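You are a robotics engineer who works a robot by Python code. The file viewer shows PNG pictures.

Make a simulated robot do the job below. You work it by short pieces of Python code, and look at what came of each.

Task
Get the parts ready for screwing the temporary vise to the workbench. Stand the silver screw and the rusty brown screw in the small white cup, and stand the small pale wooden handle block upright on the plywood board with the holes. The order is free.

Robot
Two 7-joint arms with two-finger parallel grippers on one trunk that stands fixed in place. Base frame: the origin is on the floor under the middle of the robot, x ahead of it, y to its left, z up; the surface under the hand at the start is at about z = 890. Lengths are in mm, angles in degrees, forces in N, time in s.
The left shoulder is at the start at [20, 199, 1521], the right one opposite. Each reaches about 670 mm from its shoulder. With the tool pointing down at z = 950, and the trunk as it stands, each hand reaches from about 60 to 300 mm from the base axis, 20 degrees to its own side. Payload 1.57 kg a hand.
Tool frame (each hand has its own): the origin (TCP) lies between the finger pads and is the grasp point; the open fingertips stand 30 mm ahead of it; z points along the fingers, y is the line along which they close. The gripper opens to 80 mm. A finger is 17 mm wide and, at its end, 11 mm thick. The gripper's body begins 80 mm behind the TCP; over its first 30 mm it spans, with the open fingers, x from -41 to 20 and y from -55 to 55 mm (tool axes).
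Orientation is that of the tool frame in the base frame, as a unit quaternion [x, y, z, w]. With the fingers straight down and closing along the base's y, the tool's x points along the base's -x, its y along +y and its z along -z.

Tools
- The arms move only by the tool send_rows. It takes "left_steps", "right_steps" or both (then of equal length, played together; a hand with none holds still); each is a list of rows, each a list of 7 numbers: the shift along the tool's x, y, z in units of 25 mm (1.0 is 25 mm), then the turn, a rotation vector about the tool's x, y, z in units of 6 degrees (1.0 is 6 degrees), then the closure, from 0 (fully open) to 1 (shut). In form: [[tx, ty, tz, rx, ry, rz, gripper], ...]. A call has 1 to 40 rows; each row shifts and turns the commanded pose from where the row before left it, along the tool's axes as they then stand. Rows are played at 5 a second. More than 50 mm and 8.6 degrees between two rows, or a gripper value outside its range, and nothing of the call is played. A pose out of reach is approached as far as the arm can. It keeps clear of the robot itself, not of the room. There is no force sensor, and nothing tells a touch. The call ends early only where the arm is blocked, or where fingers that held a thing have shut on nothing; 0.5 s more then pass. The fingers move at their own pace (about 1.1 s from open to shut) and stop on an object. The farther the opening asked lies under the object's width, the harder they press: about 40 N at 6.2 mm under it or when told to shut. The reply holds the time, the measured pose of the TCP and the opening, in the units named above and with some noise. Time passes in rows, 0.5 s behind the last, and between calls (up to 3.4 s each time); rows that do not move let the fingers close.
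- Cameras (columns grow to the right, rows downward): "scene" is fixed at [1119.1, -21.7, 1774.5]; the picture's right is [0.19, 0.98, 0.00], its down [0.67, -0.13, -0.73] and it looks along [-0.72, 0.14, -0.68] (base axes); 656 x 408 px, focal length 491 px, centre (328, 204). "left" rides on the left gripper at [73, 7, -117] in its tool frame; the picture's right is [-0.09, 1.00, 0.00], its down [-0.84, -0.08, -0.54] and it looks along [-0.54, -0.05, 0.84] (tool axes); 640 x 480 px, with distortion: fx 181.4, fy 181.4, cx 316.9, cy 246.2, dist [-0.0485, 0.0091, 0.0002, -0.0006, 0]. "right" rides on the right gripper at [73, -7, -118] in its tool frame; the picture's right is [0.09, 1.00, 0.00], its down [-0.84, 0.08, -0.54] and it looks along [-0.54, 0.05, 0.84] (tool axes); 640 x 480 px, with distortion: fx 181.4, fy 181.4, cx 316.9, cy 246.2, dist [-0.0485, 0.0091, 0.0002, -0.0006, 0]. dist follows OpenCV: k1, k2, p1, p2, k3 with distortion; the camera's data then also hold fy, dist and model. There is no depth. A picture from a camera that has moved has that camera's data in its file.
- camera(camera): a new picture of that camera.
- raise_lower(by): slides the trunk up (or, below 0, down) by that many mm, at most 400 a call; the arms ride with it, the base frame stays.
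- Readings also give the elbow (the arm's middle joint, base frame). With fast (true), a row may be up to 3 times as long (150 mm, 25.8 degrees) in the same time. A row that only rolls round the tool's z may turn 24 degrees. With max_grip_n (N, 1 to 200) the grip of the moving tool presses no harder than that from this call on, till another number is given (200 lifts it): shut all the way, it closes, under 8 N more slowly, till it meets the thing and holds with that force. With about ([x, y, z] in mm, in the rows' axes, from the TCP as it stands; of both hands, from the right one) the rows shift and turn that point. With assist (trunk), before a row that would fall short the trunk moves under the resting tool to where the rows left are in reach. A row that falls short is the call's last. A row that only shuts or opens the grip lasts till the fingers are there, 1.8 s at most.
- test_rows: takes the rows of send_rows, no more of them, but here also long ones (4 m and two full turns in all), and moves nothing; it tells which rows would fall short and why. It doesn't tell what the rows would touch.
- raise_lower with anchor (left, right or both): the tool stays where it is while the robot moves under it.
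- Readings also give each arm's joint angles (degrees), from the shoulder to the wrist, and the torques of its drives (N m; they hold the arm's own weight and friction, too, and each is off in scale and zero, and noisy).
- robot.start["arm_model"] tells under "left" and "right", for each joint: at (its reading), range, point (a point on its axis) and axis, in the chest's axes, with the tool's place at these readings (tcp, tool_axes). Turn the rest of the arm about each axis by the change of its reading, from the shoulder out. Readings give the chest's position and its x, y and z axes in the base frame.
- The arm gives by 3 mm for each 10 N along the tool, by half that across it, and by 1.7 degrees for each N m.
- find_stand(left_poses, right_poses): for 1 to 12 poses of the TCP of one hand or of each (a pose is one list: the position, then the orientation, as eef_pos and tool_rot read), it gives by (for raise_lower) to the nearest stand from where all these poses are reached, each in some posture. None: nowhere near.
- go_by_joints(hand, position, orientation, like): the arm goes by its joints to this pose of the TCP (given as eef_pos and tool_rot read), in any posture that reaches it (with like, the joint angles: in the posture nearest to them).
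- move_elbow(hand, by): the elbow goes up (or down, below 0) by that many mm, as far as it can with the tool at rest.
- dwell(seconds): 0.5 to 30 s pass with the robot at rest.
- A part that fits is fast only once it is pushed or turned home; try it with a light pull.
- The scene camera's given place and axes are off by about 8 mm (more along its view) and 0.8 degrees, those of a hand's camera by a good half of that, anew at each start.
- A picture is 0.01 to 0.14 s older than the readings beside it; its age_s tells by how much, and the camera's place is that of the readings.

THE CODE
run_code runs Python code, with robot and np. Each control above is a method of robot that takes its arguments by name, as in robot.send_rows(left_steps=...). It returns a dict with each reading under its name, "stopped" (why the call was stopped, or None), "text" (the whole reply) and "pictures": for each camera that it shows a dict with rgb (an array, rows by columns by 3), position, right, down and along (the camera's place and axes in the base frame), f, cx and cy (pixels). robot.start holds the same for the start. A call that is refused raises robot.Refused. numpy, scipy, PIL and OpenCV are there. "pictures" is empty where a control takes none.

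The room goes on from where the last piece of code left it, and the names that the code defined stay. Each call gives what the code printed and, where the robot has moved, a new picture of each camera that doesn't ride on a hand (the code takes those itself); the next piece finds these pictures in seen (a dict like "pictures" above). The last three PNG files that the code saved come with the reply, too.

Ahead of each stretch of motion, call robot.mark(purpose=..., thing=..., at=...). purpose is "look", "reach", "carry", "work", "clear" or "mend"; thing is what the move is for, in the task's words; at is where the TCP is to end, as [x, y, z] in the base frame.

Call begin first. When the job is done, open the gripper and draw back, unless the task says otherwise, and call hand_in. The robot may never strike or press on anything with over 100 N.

Request:
begin()

```text
The code runs in /workdir/runs/start0.
t: 0.0
left_eef_pos: [377.7, 209.1, 1267.4]
left_tool_rot: [-0.001, 1.0, 0.0, 0.0]
left_grip_width: 79.9
left_joint angles: [65.1, 41.5, -63.3, 90.3, 71.5, -99.2, 43.1]
left_joint torques: [8.9, 0.77, 5.1, 2.28, 0.02, 0.03, -0.06]
left_elbow: [202.7, 340.2, 1448.7]
right_eef_pos: [383.1, -126.4, 1209.4]
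right_tool_rot: [0.0, 1.0, 0.0, 0.0]
right_grip_width: 80.0
right_joint angles: [58.5, 25.1, -64.7, 81.7, -119.6, 95.4, -131.2]
right_joint torques: [9.04, -0.06, 1.88, 1.42, -0.1, 0.01, 0.04]
right_elbow: [219.3, -280.5, 1410.5]
trunk travel left (down, up): [-896.0, 344.0]
chest position: [-1.4, -0.1, 1520.0]
chest axes: [[1.0, 0.0004, 0.0], [-0.0004, 1.0, 0.0], [0.0, 0.0, 1.0]]
at 0 s; pictures: scene
```

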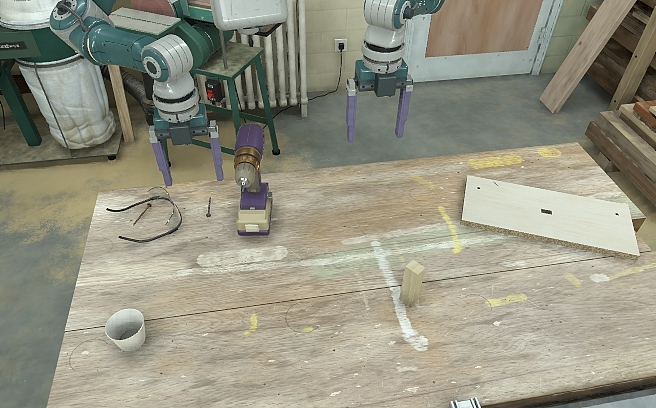

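```python
from PIL import Image
import cv2
print(robot.start.keys())
print(robot.start['text'])
print(robot.start['arm_model'])
P0=robot.start['pictures']
print({k:v for k,v in P0['scene'].items() if k!='rgb'})
im=Image.fromarray(P0['scene']['rgb'])
im.resize((1968,1224),Image.BICUBIC).save('s.png')
for c in ['left','right']:
    r=robot.camera(camera=c)
    p=r['pictures'][c]
    P0[c]=p
    print({k:v for k,v in p.items() if k!='rgb'})
    Image.fromarray(p['rgb']).resize((1280,960),Image.BICUBIC).save(c+'.png')
```

```text
dict_keys(['stopped', 'text', 't', 'left_eef_pos', 'left_tool_rot', 'left_grip_width', 'left_joint angles', 'left_joint torques', 'left_elbow', 'right_eef_pos', 'right_tool_rot', 'right_grip_width', 'right_joint angles', 'right_joint torques', 'right_elbow', 'trunk travel left (down, up)', 'chest position', 'chest axes', 'pictures', 'arm_model'])
t: 0.0
left_eef_pos: [377.7, 209.1, 1267.4]
left_tool_rot: [-0.001, 1.0, 0.0, 0.0]
left_grip_width: 79.9
left_joint angles: [65.1, 41.5, -63.3, 90.3, 71.5, -99.2, 43.1]
left_joint torques: [8.9, 0.77, 5.1, 2.28, 0.02, 0.03, -0.06]
left_elbow: [202.7, 340.2, 1448.7]
right_eef_pos: [383.1, -126.4, 1209.4]
right_tool_rot: [0.0, 1.0, 0.0, 0.0]
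right_grip_width: 80.0
right_joint angles: [58.5, 25.1, -64.7, 81.7, -119.6, 95.4, -131.2]
right_joint torques: [9.04, -0.06, 1.88, 1.42, -0.1, 0.01, 0.04]
right_elbow: [219.3, -280.5, 1410.5]
trunk travel left (down, up): [-896.0, 344.0]
chest position: [-1.4, -0.1, 1520.0]
chest axes: [[1.0, 0.0004, 0.0], [-0.0004, 1.0, 0.0], [0.0, 0.0, 1.0]]
{'left': {'at': [65.14, 41.47, -63.35, 90.32, 71.47, -99.22, 43.11], 'range': [[-66.0, 170.0], [-23.0, 147.0], [-147.0, 147.0], [2.0, 144.0], [-164.0, 164.0], [-115.0, 115.0], [-172.0, 172.0]], 'point': [[20.0, 137.8, 0.0], [20.0, 198.9, 0.0], [68.8, 246.5, -22.6], [201.6, 339.8, -71.2], [270.6, 309.5, -68.1], [378.9, 208.4, -44.1], [378.9, 208.3, -99.1]], 'axis': [[0.0, -1.0, 0.0], [0.4204, 0.0, 0.9073], [-0.6799, -0.6622, 0.315], [-0.1062, -0.3361, -0.9358], [-0.7217, 0.6734, -0.16], [-0.6823, -0.7311, 0.0004], [0.0004, 0.0002, 1.0]], 'slides': [False, False, False, False, False, False, False], 'tcp': [378.8, 208.3, -254.1], 'tool_axes': [[-1.0, -0.0015, 0.0004], [-0.0015, 1.0, -0.0002], [-0.0004, -0.0002, -1.0]]}, 'right': {'at': [58.53, 25.06, -64.73, 81.68, -119.59, 95.39, -131.2], 'range': [[-66.0, 170.0], [-23.0, 147.0], [-147.0, 147.0], [2.0, 144.0], [-164.0, 164.0], [-115.0, 115.0], [-172.0, 172.0]], 'point': [[20.0, -137.8, 0.0], [20.0, -198.9, 0.0], [75.4, -229.3, -33.9], [219.2, -278.8, -108.8], [283.5, -239.9, -115.1], [381.9, -127.4, -101.0], [381.9, -127.4, -156.0]], 'axis': [[0.0, -1.0, 0.0], [-0.5221, 0.0, -0.8529], [0.7726, -0.4235, -0.473], [0.318, -0.3867, 0.8657], [0.6556, 0.7493, 0.0939], [-0.7526, 0.6585, 0.0001], [-0.0001, 0.0, -1.0]], 'slides': [False, False, False, False, False, False, False], 'tcp': [381.9, -127.4, -311.0], 'tool_axes': [[-1.0, -0.0002, 0.0001], [-0.0002, 1.0, 0.0], [-0.0001, 0.0, -1.0]]}}
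{'position': array([1119.1,  -21.7, 1774.5]), 'right': array([0.1865, 0.9825, 0.    ]), 'down': array([ 0.6722, -0.1276, -0.7293]), 'along': array([-0.7165,  0.136 , -0.6842]), 'f': 491.1, 'cx': 328.0, 'cy': 204.0, 'age_s': 0.037}
{'position': array([ 304. ,  215.2, 1384.8]), 'right': array([9.110e-02, 9.958e-01, 1.000e-04]), 'down': array([ 0.8366, -0.0766,  0.5424]), 'along': array([ 0.5402, -0.0493, -0.8401]), 'f': 181.4, 'cx': 316.9, 'cy': 246.2, 'fy': 181.4, 'dist': array([-0.0485,  0.0091,  0.0002, -0.0006,  0.    ]), 'model': 'radial', 'age_s': 0.024}
{'position': array([ 308.5, -135. , 1326. ]), 'right': array([-0.0927,  0.9957,  0.0011]), 'down': array([0.8373, 0.0774, 0.5412]), 'along': array([ 0.5389,  0.051 , -0.8408]), 'f': 181.4, 'cx': 316.9, 'cy': 246.2, 'fy': 181.4, 'dist': array([-0.0485,  0.0091,  0.0002, -0.0006,  0.    ]), 'model': 'radial', 'age_s': 0.026}
at 0 s; pictures: s.png, left.png, right.png
```

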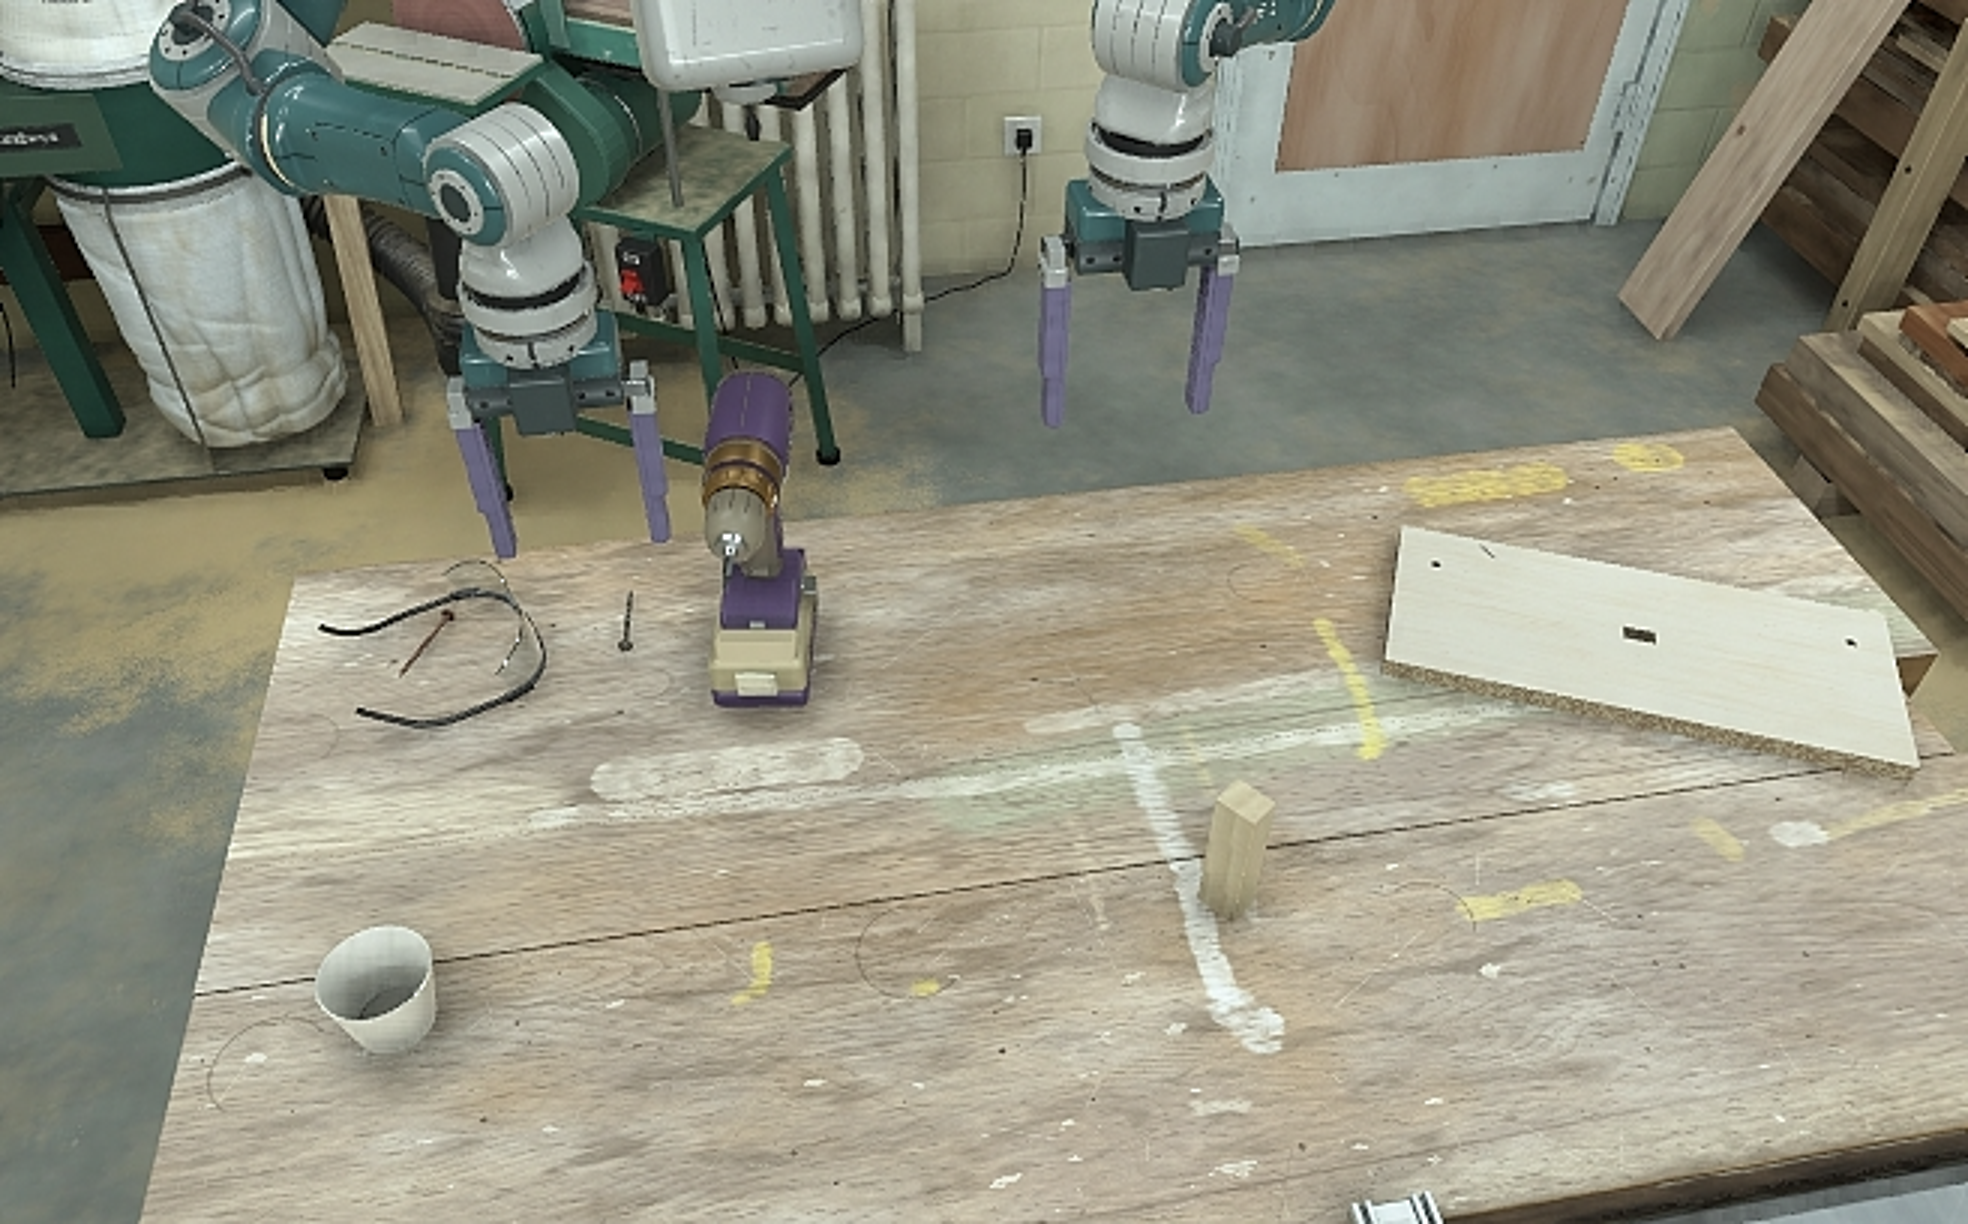

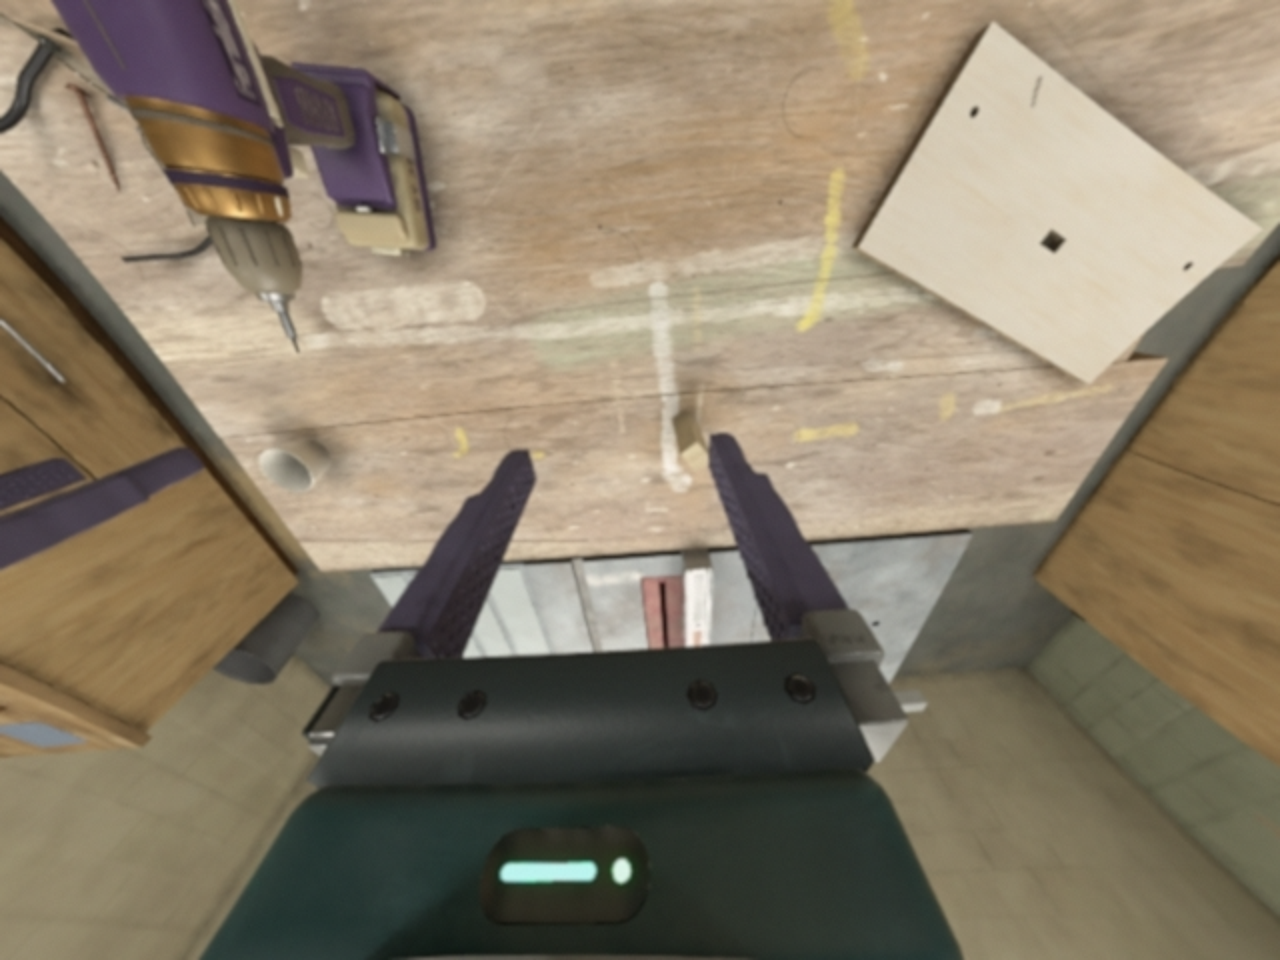

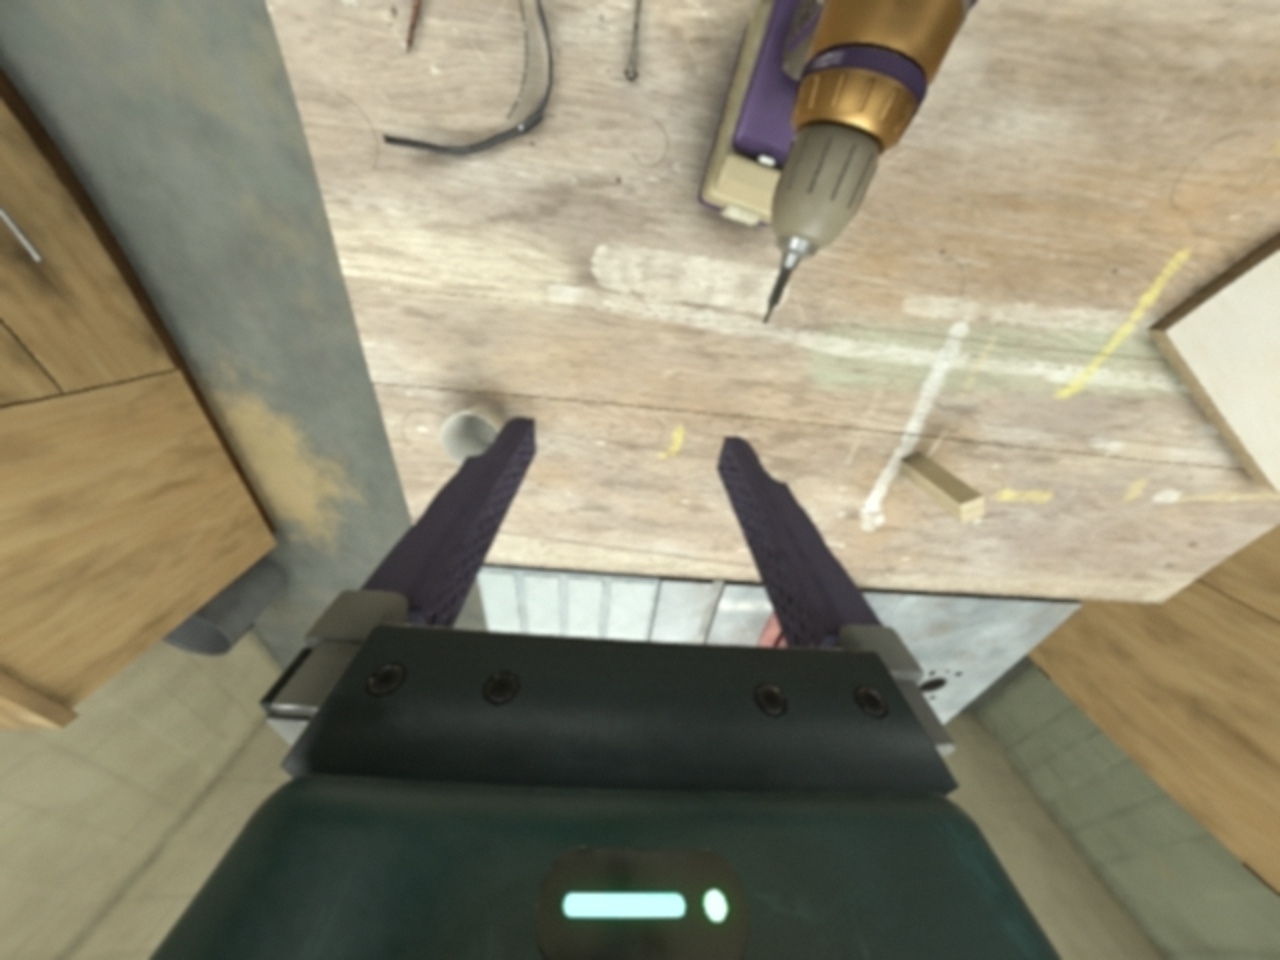

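```python
from scipy.spatial.transform import Rotation as R
from PIL import ImageDraw
def avgpic(c,n=6):
    ps=[robot.camera(camera=c)['pictures'][c] for _ in range(n)]
    p=dict(ps[-1]); p['rgb']=np.mean([q['rgb'].astype(float) for q in ps],0).round().astype(np.uint8)
    for k in ['position','right','down','along']:
        p[k]=np.mean([q[k] for q in ps],0)
    return p
def ray(p,u,v):
    if 'dist' in p:
        K=np.array([[p['f'],0,p['cx']],[0,p['fy'],p['cy']],[0,0,1]])
        x,y=cv2.undistortPointsIter(np.array([[[u,v]]],float),K,np.array(p['dist'],float),None,None,(cv2.TERM_CRITERIA_COUNT|cv2.TERM_CRITERIA_EPS,100,1e-9))[0,0]
    else:
        x,y=(u-p['cx'])/p['f'],(v-p['cy'])/p['f']
    d=np.array(p['along'])+x*np.array(p['right'])+y*np.array(p['down'])
    return np.array(p['position'],float),d/np.linalg.norm(d)
def onz(p,u,v,z):
    o,d=ray(p,u,v); return o+d*(z-o[2])/d[2]
def proj(p,X):
    X=np.array(X,float)-p['position']
    c=np.array([X@p['right'],X@p['down'],X@p['along']])
    if 'dist' in p:
        K=np.array([[p['f'],0,p['cx']],[0,p['fy'],p['cy']],[0,0,1]])
        return cv2.projectPoints(c[None],np.zeros(3),np.zeros(3),K,np.array(p['dist'],float))[0][0,0]
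    return np.array([p['cx']+p['f']*c[0]/c[2],p['cy']+p['f']*c[1]/c[2]])
def tri(obs):
    A=np.zeros((3,3));b=np.zeros(3);rs=[]
    for p,u,v in obs:
        o,d=ray(p,u,v);M=np.eye(3)-np.outer(d,d);A+=M;b+=M@o;rs.append((o,M))
    X=np.linalg.solve(A,b)
    return X,[float(np.linalg.norm(M@(X-o))) for o,M in rs]
def crop(p,box,s,name,step=10,marks=()):
    im=Image.fromarray(p['rgb']).crop(box).resize(((box[2]-box[0])*s,(box[3]-box[1])*s),Image.BICUBIC)
    d=ImageDraw.Draw(im)
    for u in range((box[0]//step+1)*step,box[2],step):
        x=(u-box[0]+.5)*s; d.line([(x,0),(x,8)],fill='red'); d.text((x+2,8),str(u),fill='red')
    for v in range((box[1]//step+1)*step,box[3],step):
        y=(v-box[1]+.5)*s; d.line([(0,y),(8,y)],fill='red'); d.text((10,y-4),str(v),fill='red')
    for m in marks:
        x,y=(m[0]-box[0]+.5)*s,(m[1]-box[1]+.5)*s
        d.ellipse([x-2,y-2,x+2,y+2],fill='cyan' if len(m)<3 else m[2])
    im.save(name)
np.set_printoptions(precision=1,suppress=True)
S0=avgpic('scene');L0=avgpic('left');R0=avgpic('right')
crop(S0,(90,170,290,270),8,'a.png')
crop(S0,(380,150,656,330),6,'b.png')
crop(S0,(80,290,180,370),12,'c.png')
for n,(u,v) in dict(rh=(149,205),rt=(134,224),sh=(208,215),st=(210,197),cup=(128,343),block=(409,300),hole=(546,211),drill=(253,233)).items():
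    print(n,onz(S0,u,v,890))
```

```text
rh [ 108.9 -308.5  890. ]
rt [ 174.  -340.5  890. ]
sh [ 175.9 -156.7  890. ]
st [ 107.2 -150.7  890. ]
cup [ 521.  -319.9  890. ]
block [526.  270.5 890. ]
hole [324.3 704.5 890. ]
drill [261.3 -47.9 890. ]
at 0 s; pictures: a.png, b.png, c.png
```

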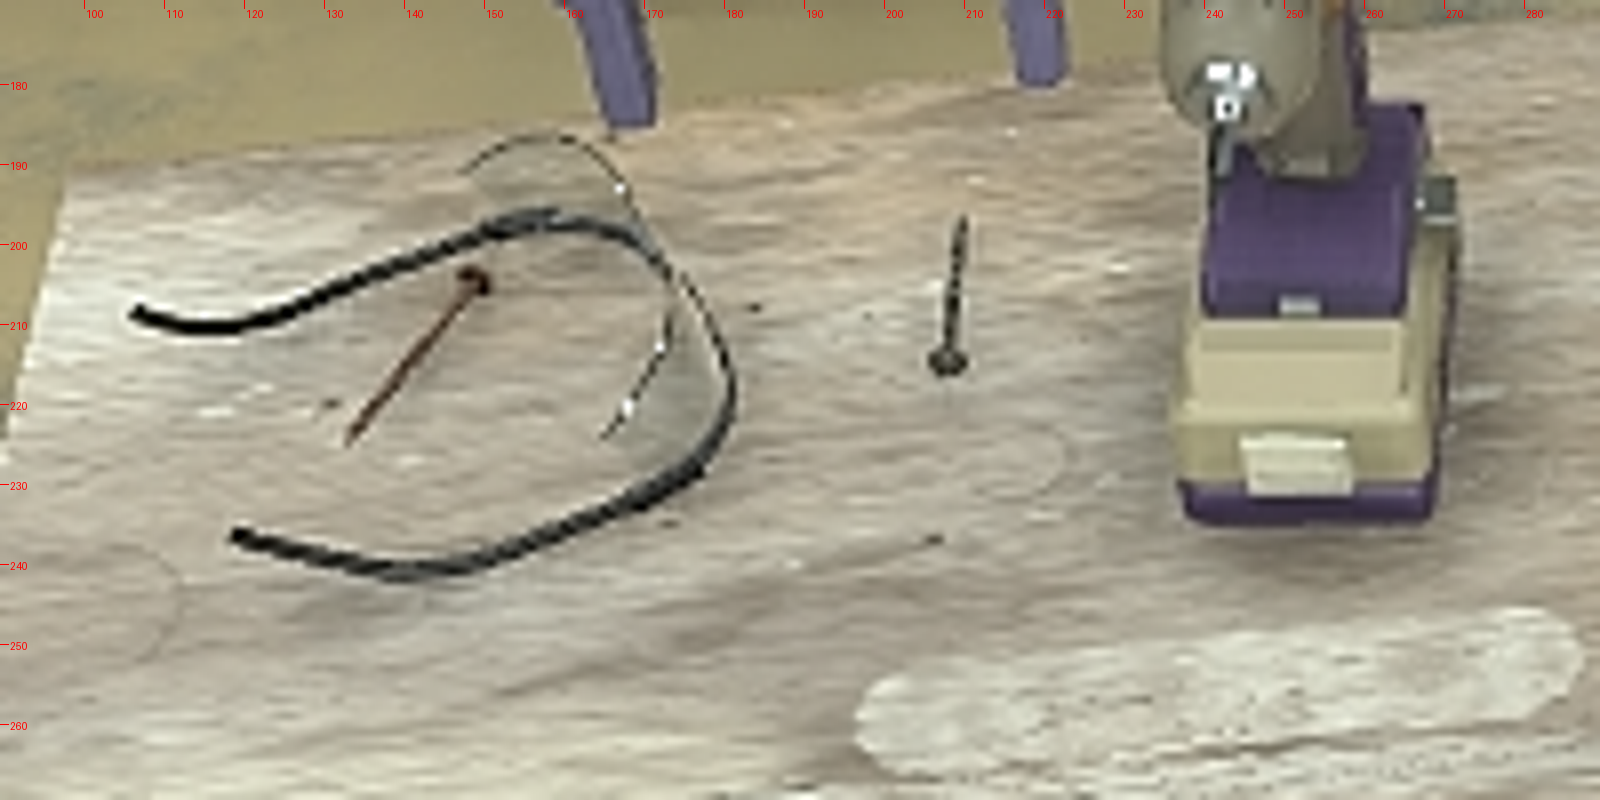

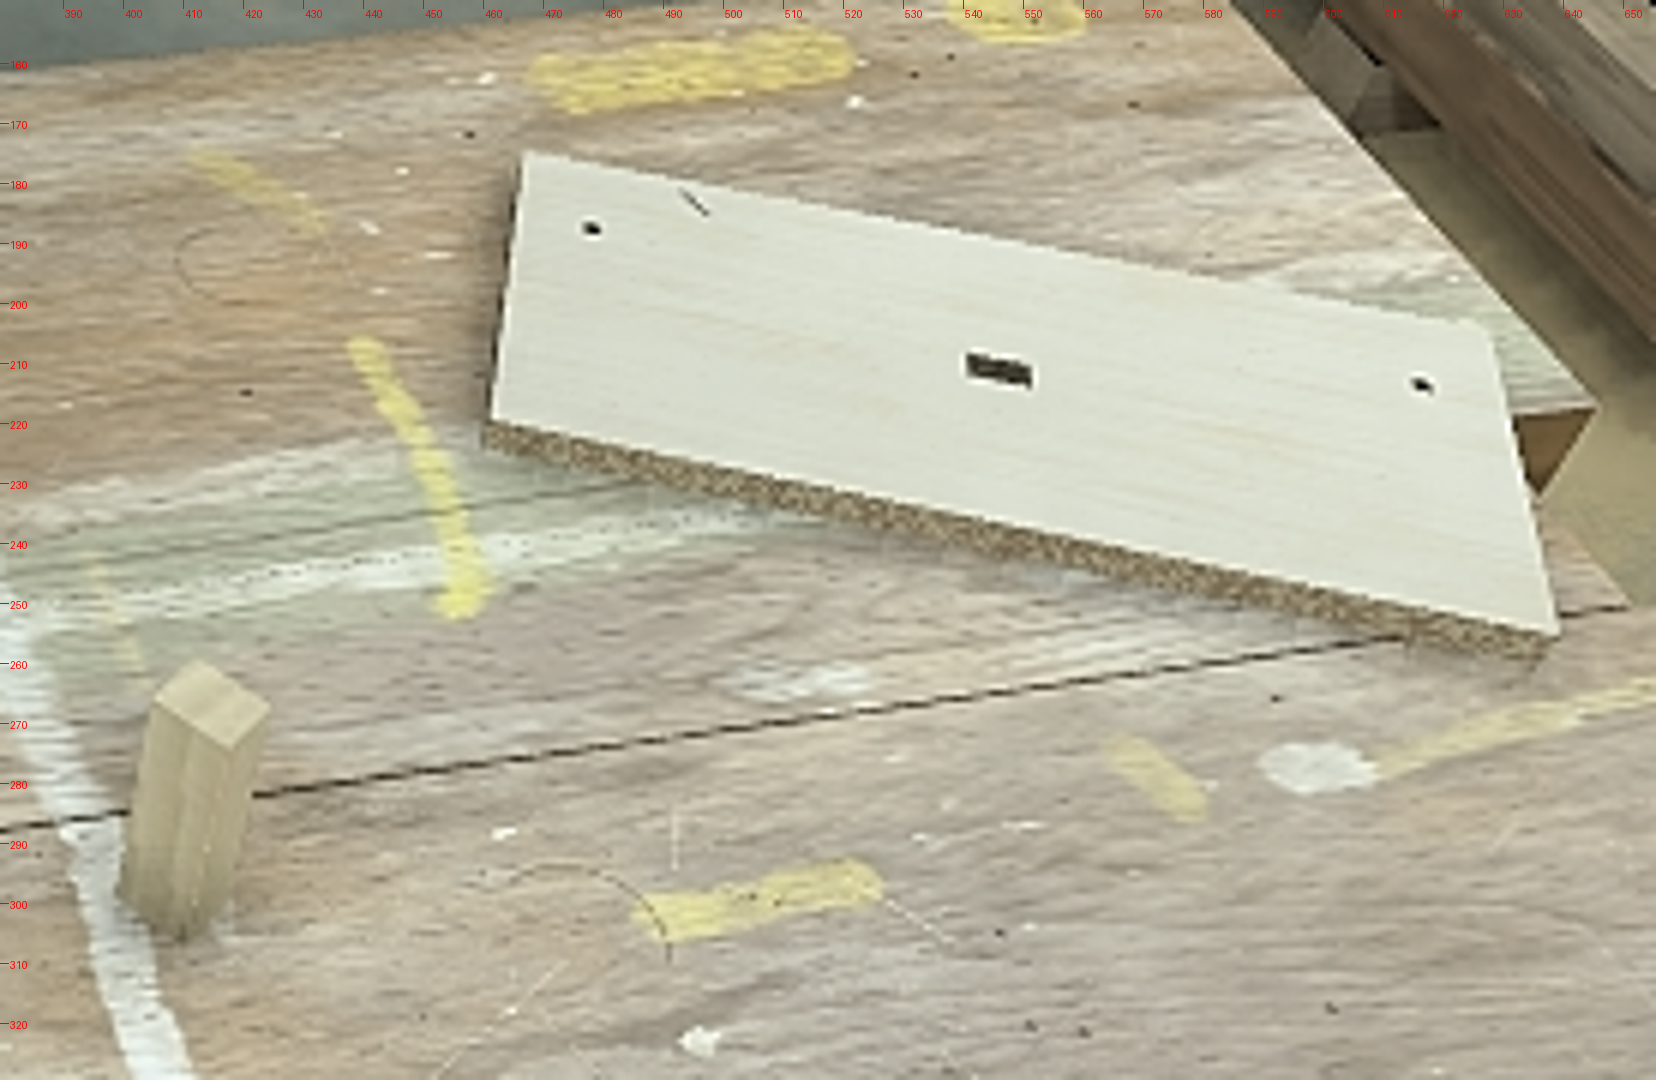

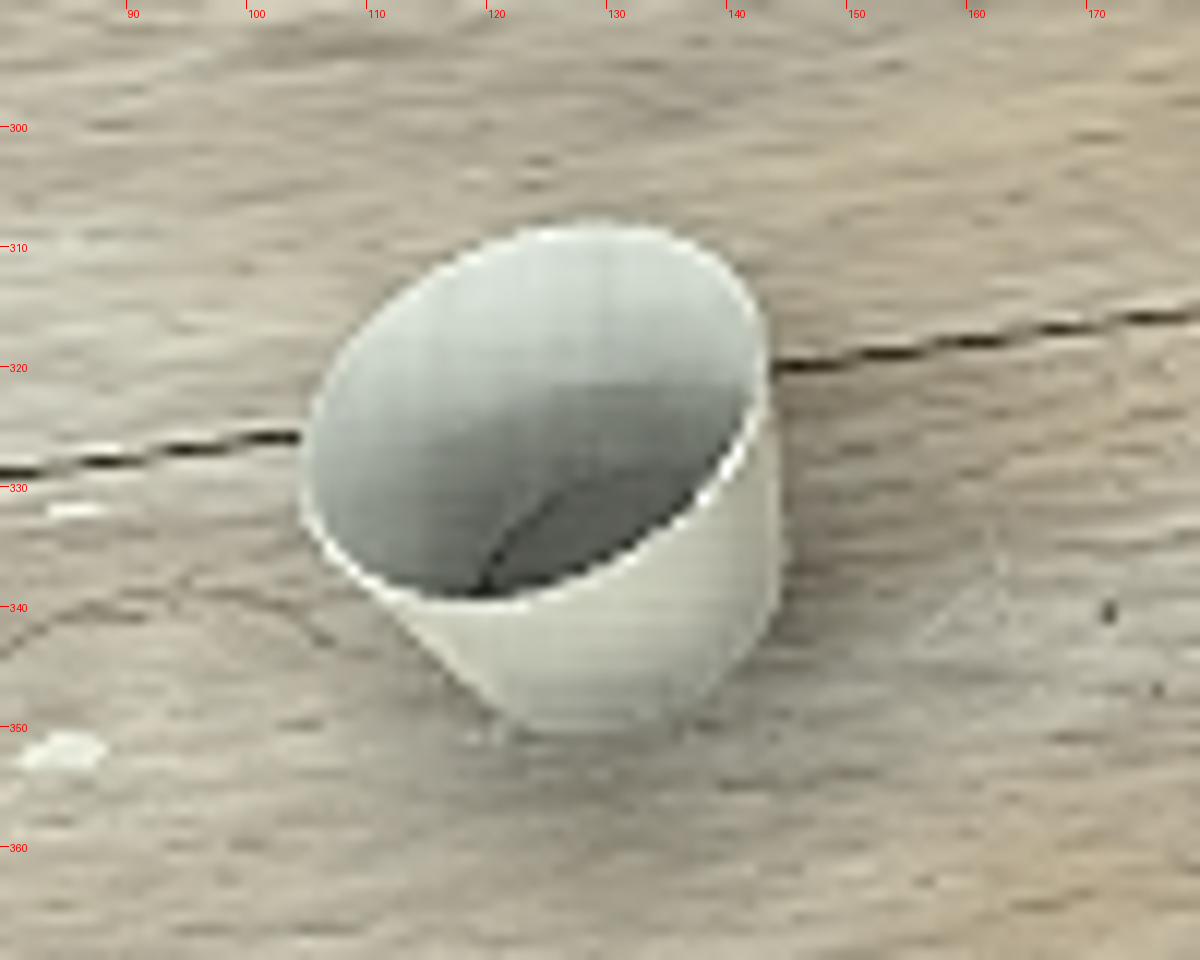

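```python
crop(L0,(0,0,320,280),5,'a.png')
crop(L0,(320,0,640,280),5,'b.png')
crop(R0,(120,0,640,290),4,'c.png')
```

```text
at 0 s; pictures: a.png, b.png
```

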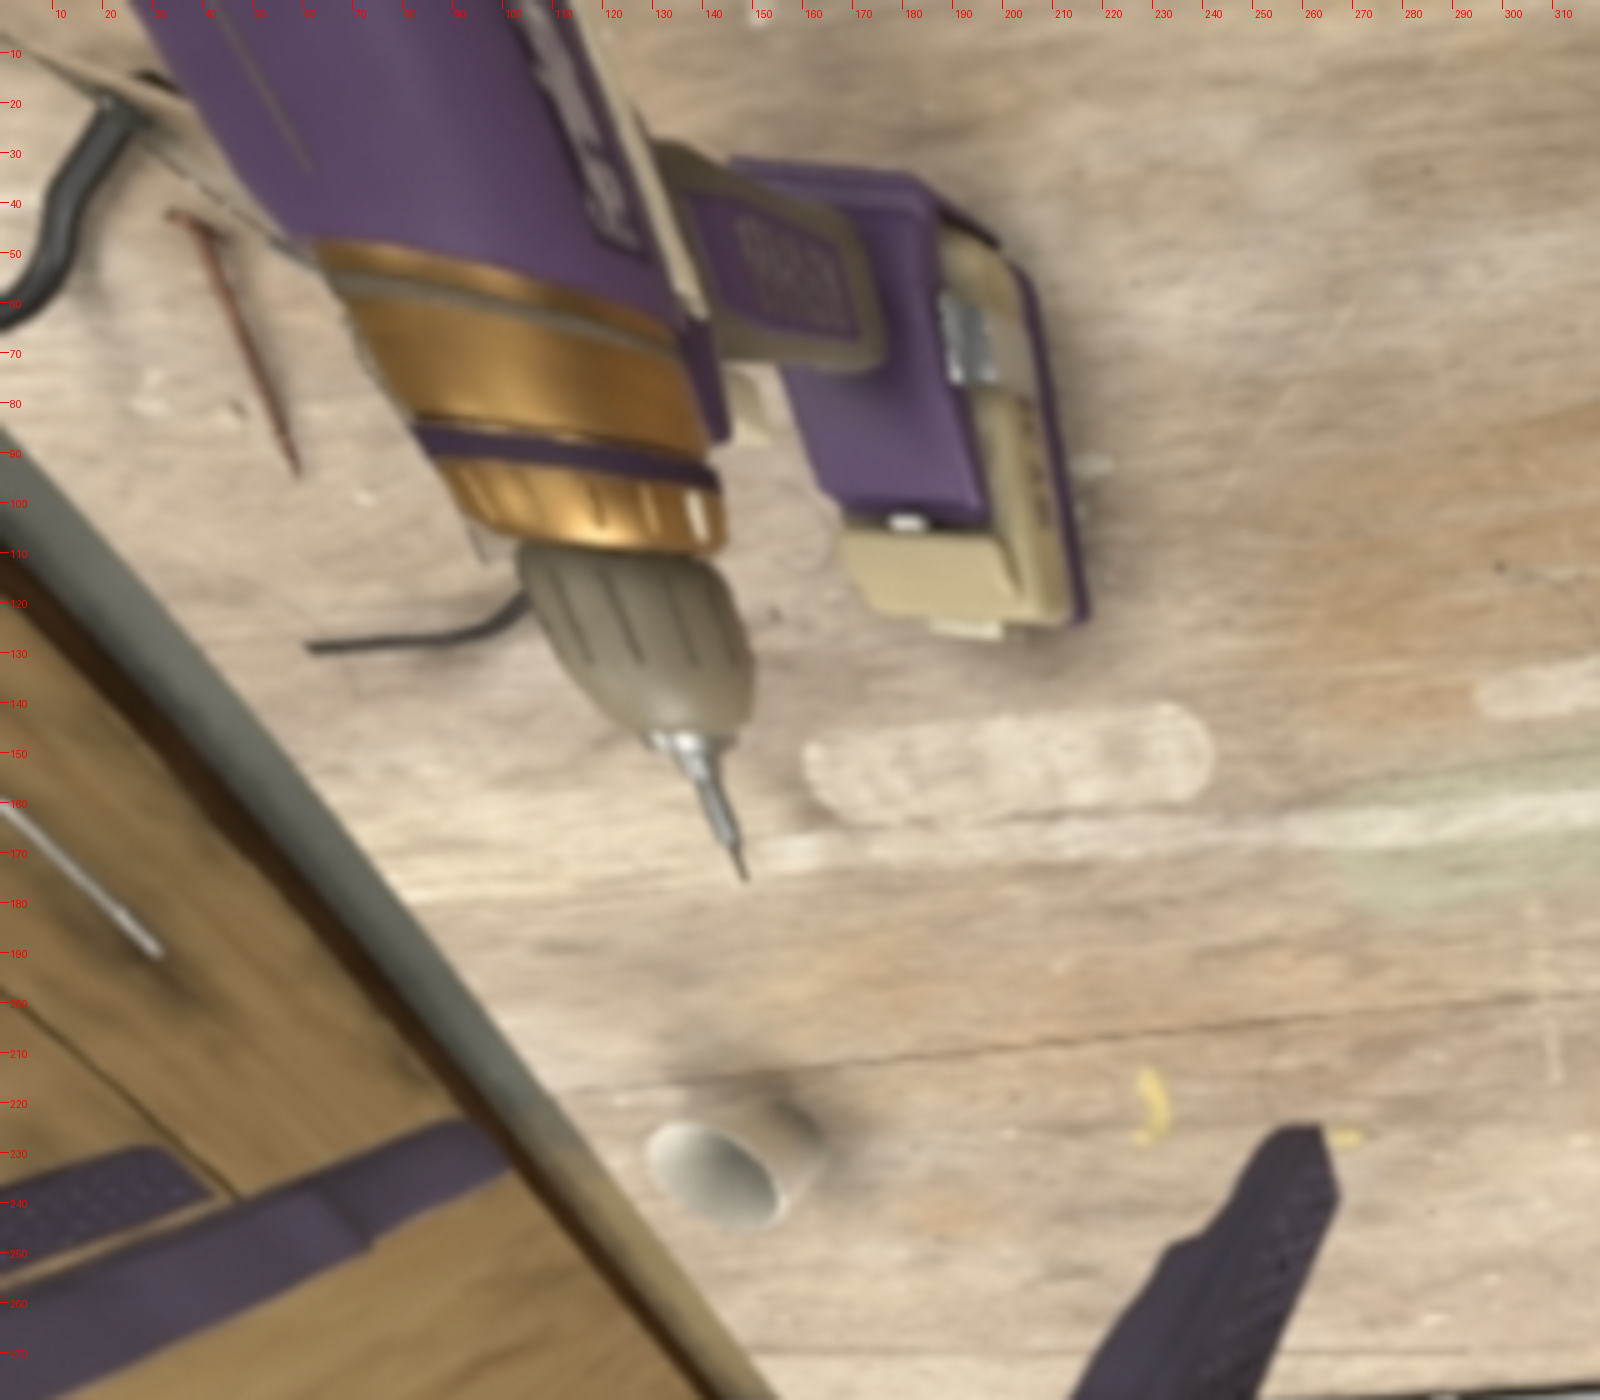

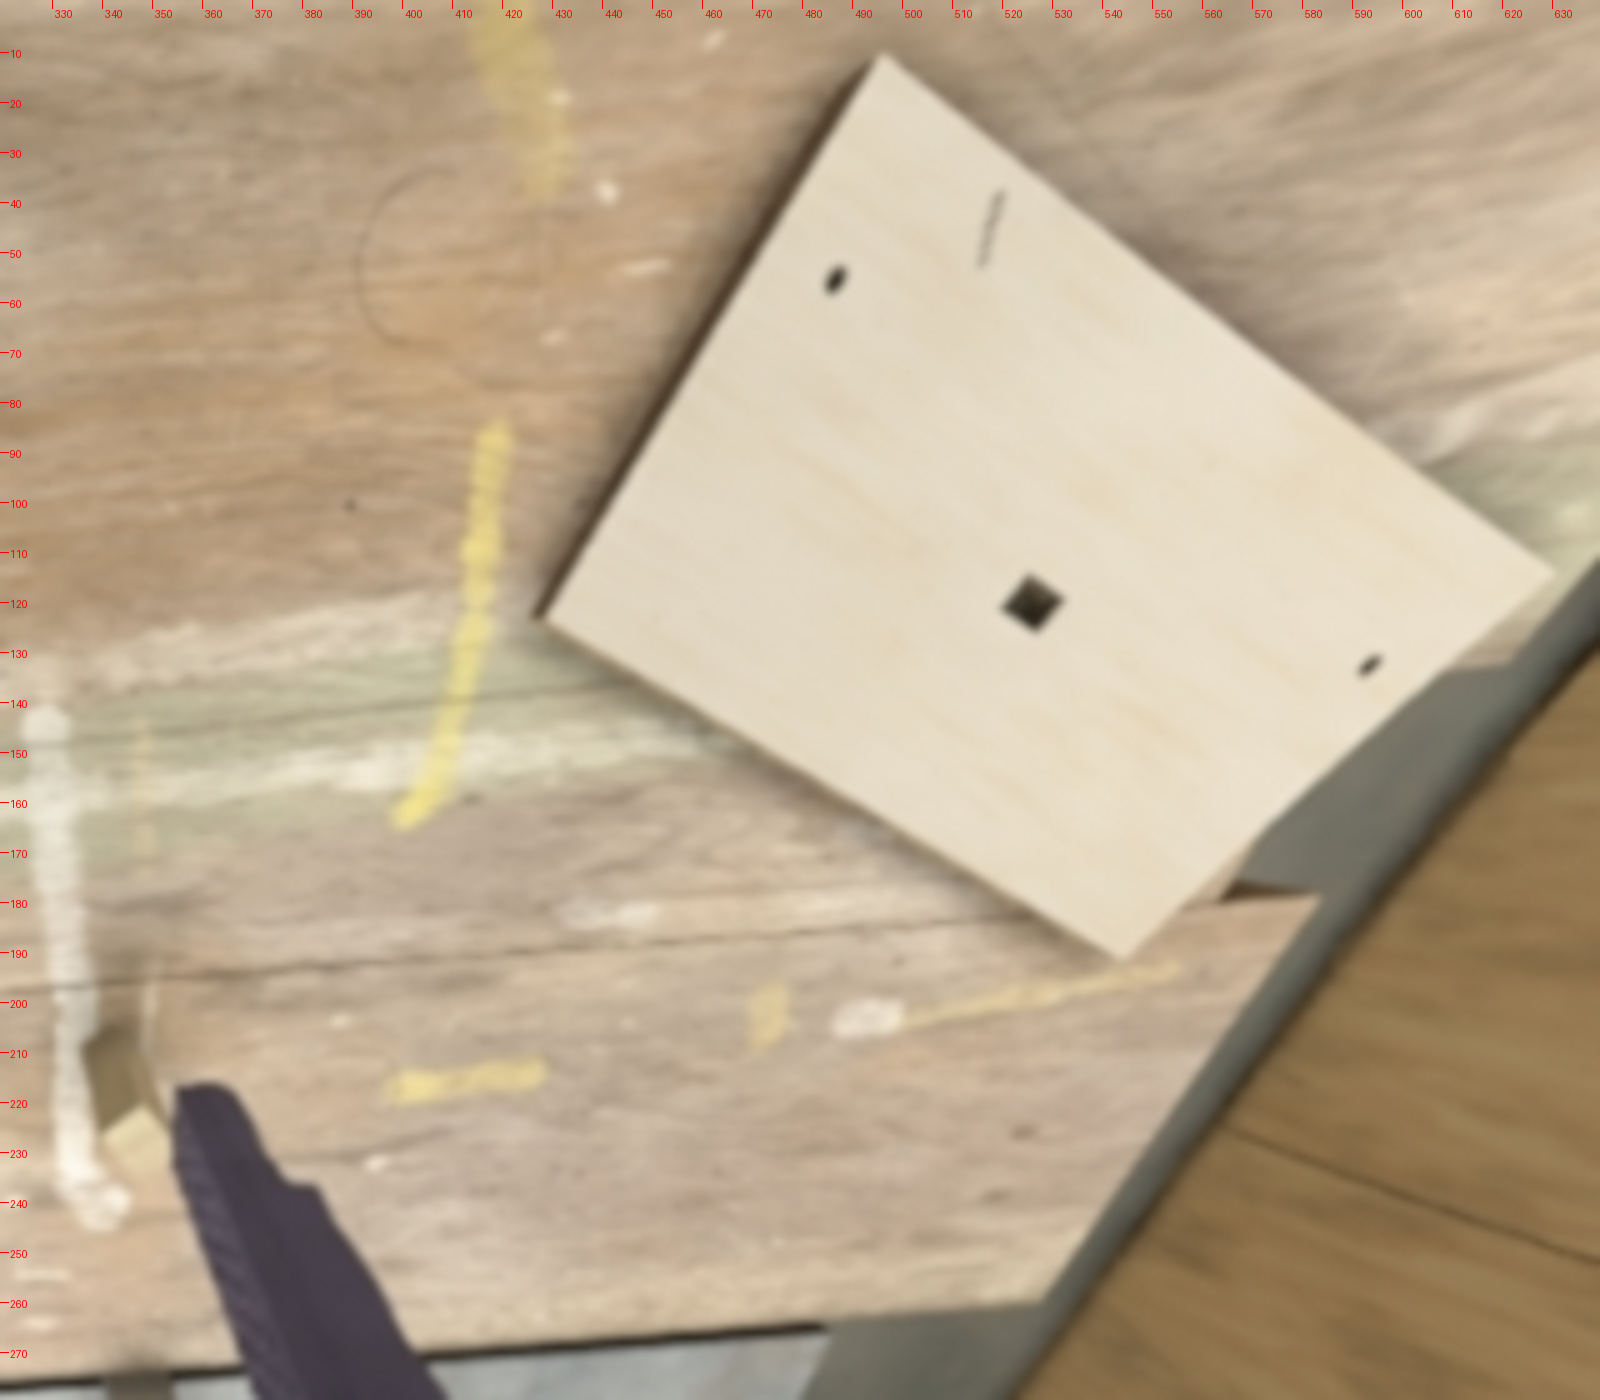

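```python
crop(R0,(130,0,410,280),5,'a.png')
crop(R0,(380,0,640,280),5,'b.png')
crop(S0,(190,90,470,360),5,'c.png')
```

```text
at 0 s; pictures: a.png, b.png, c.png
```

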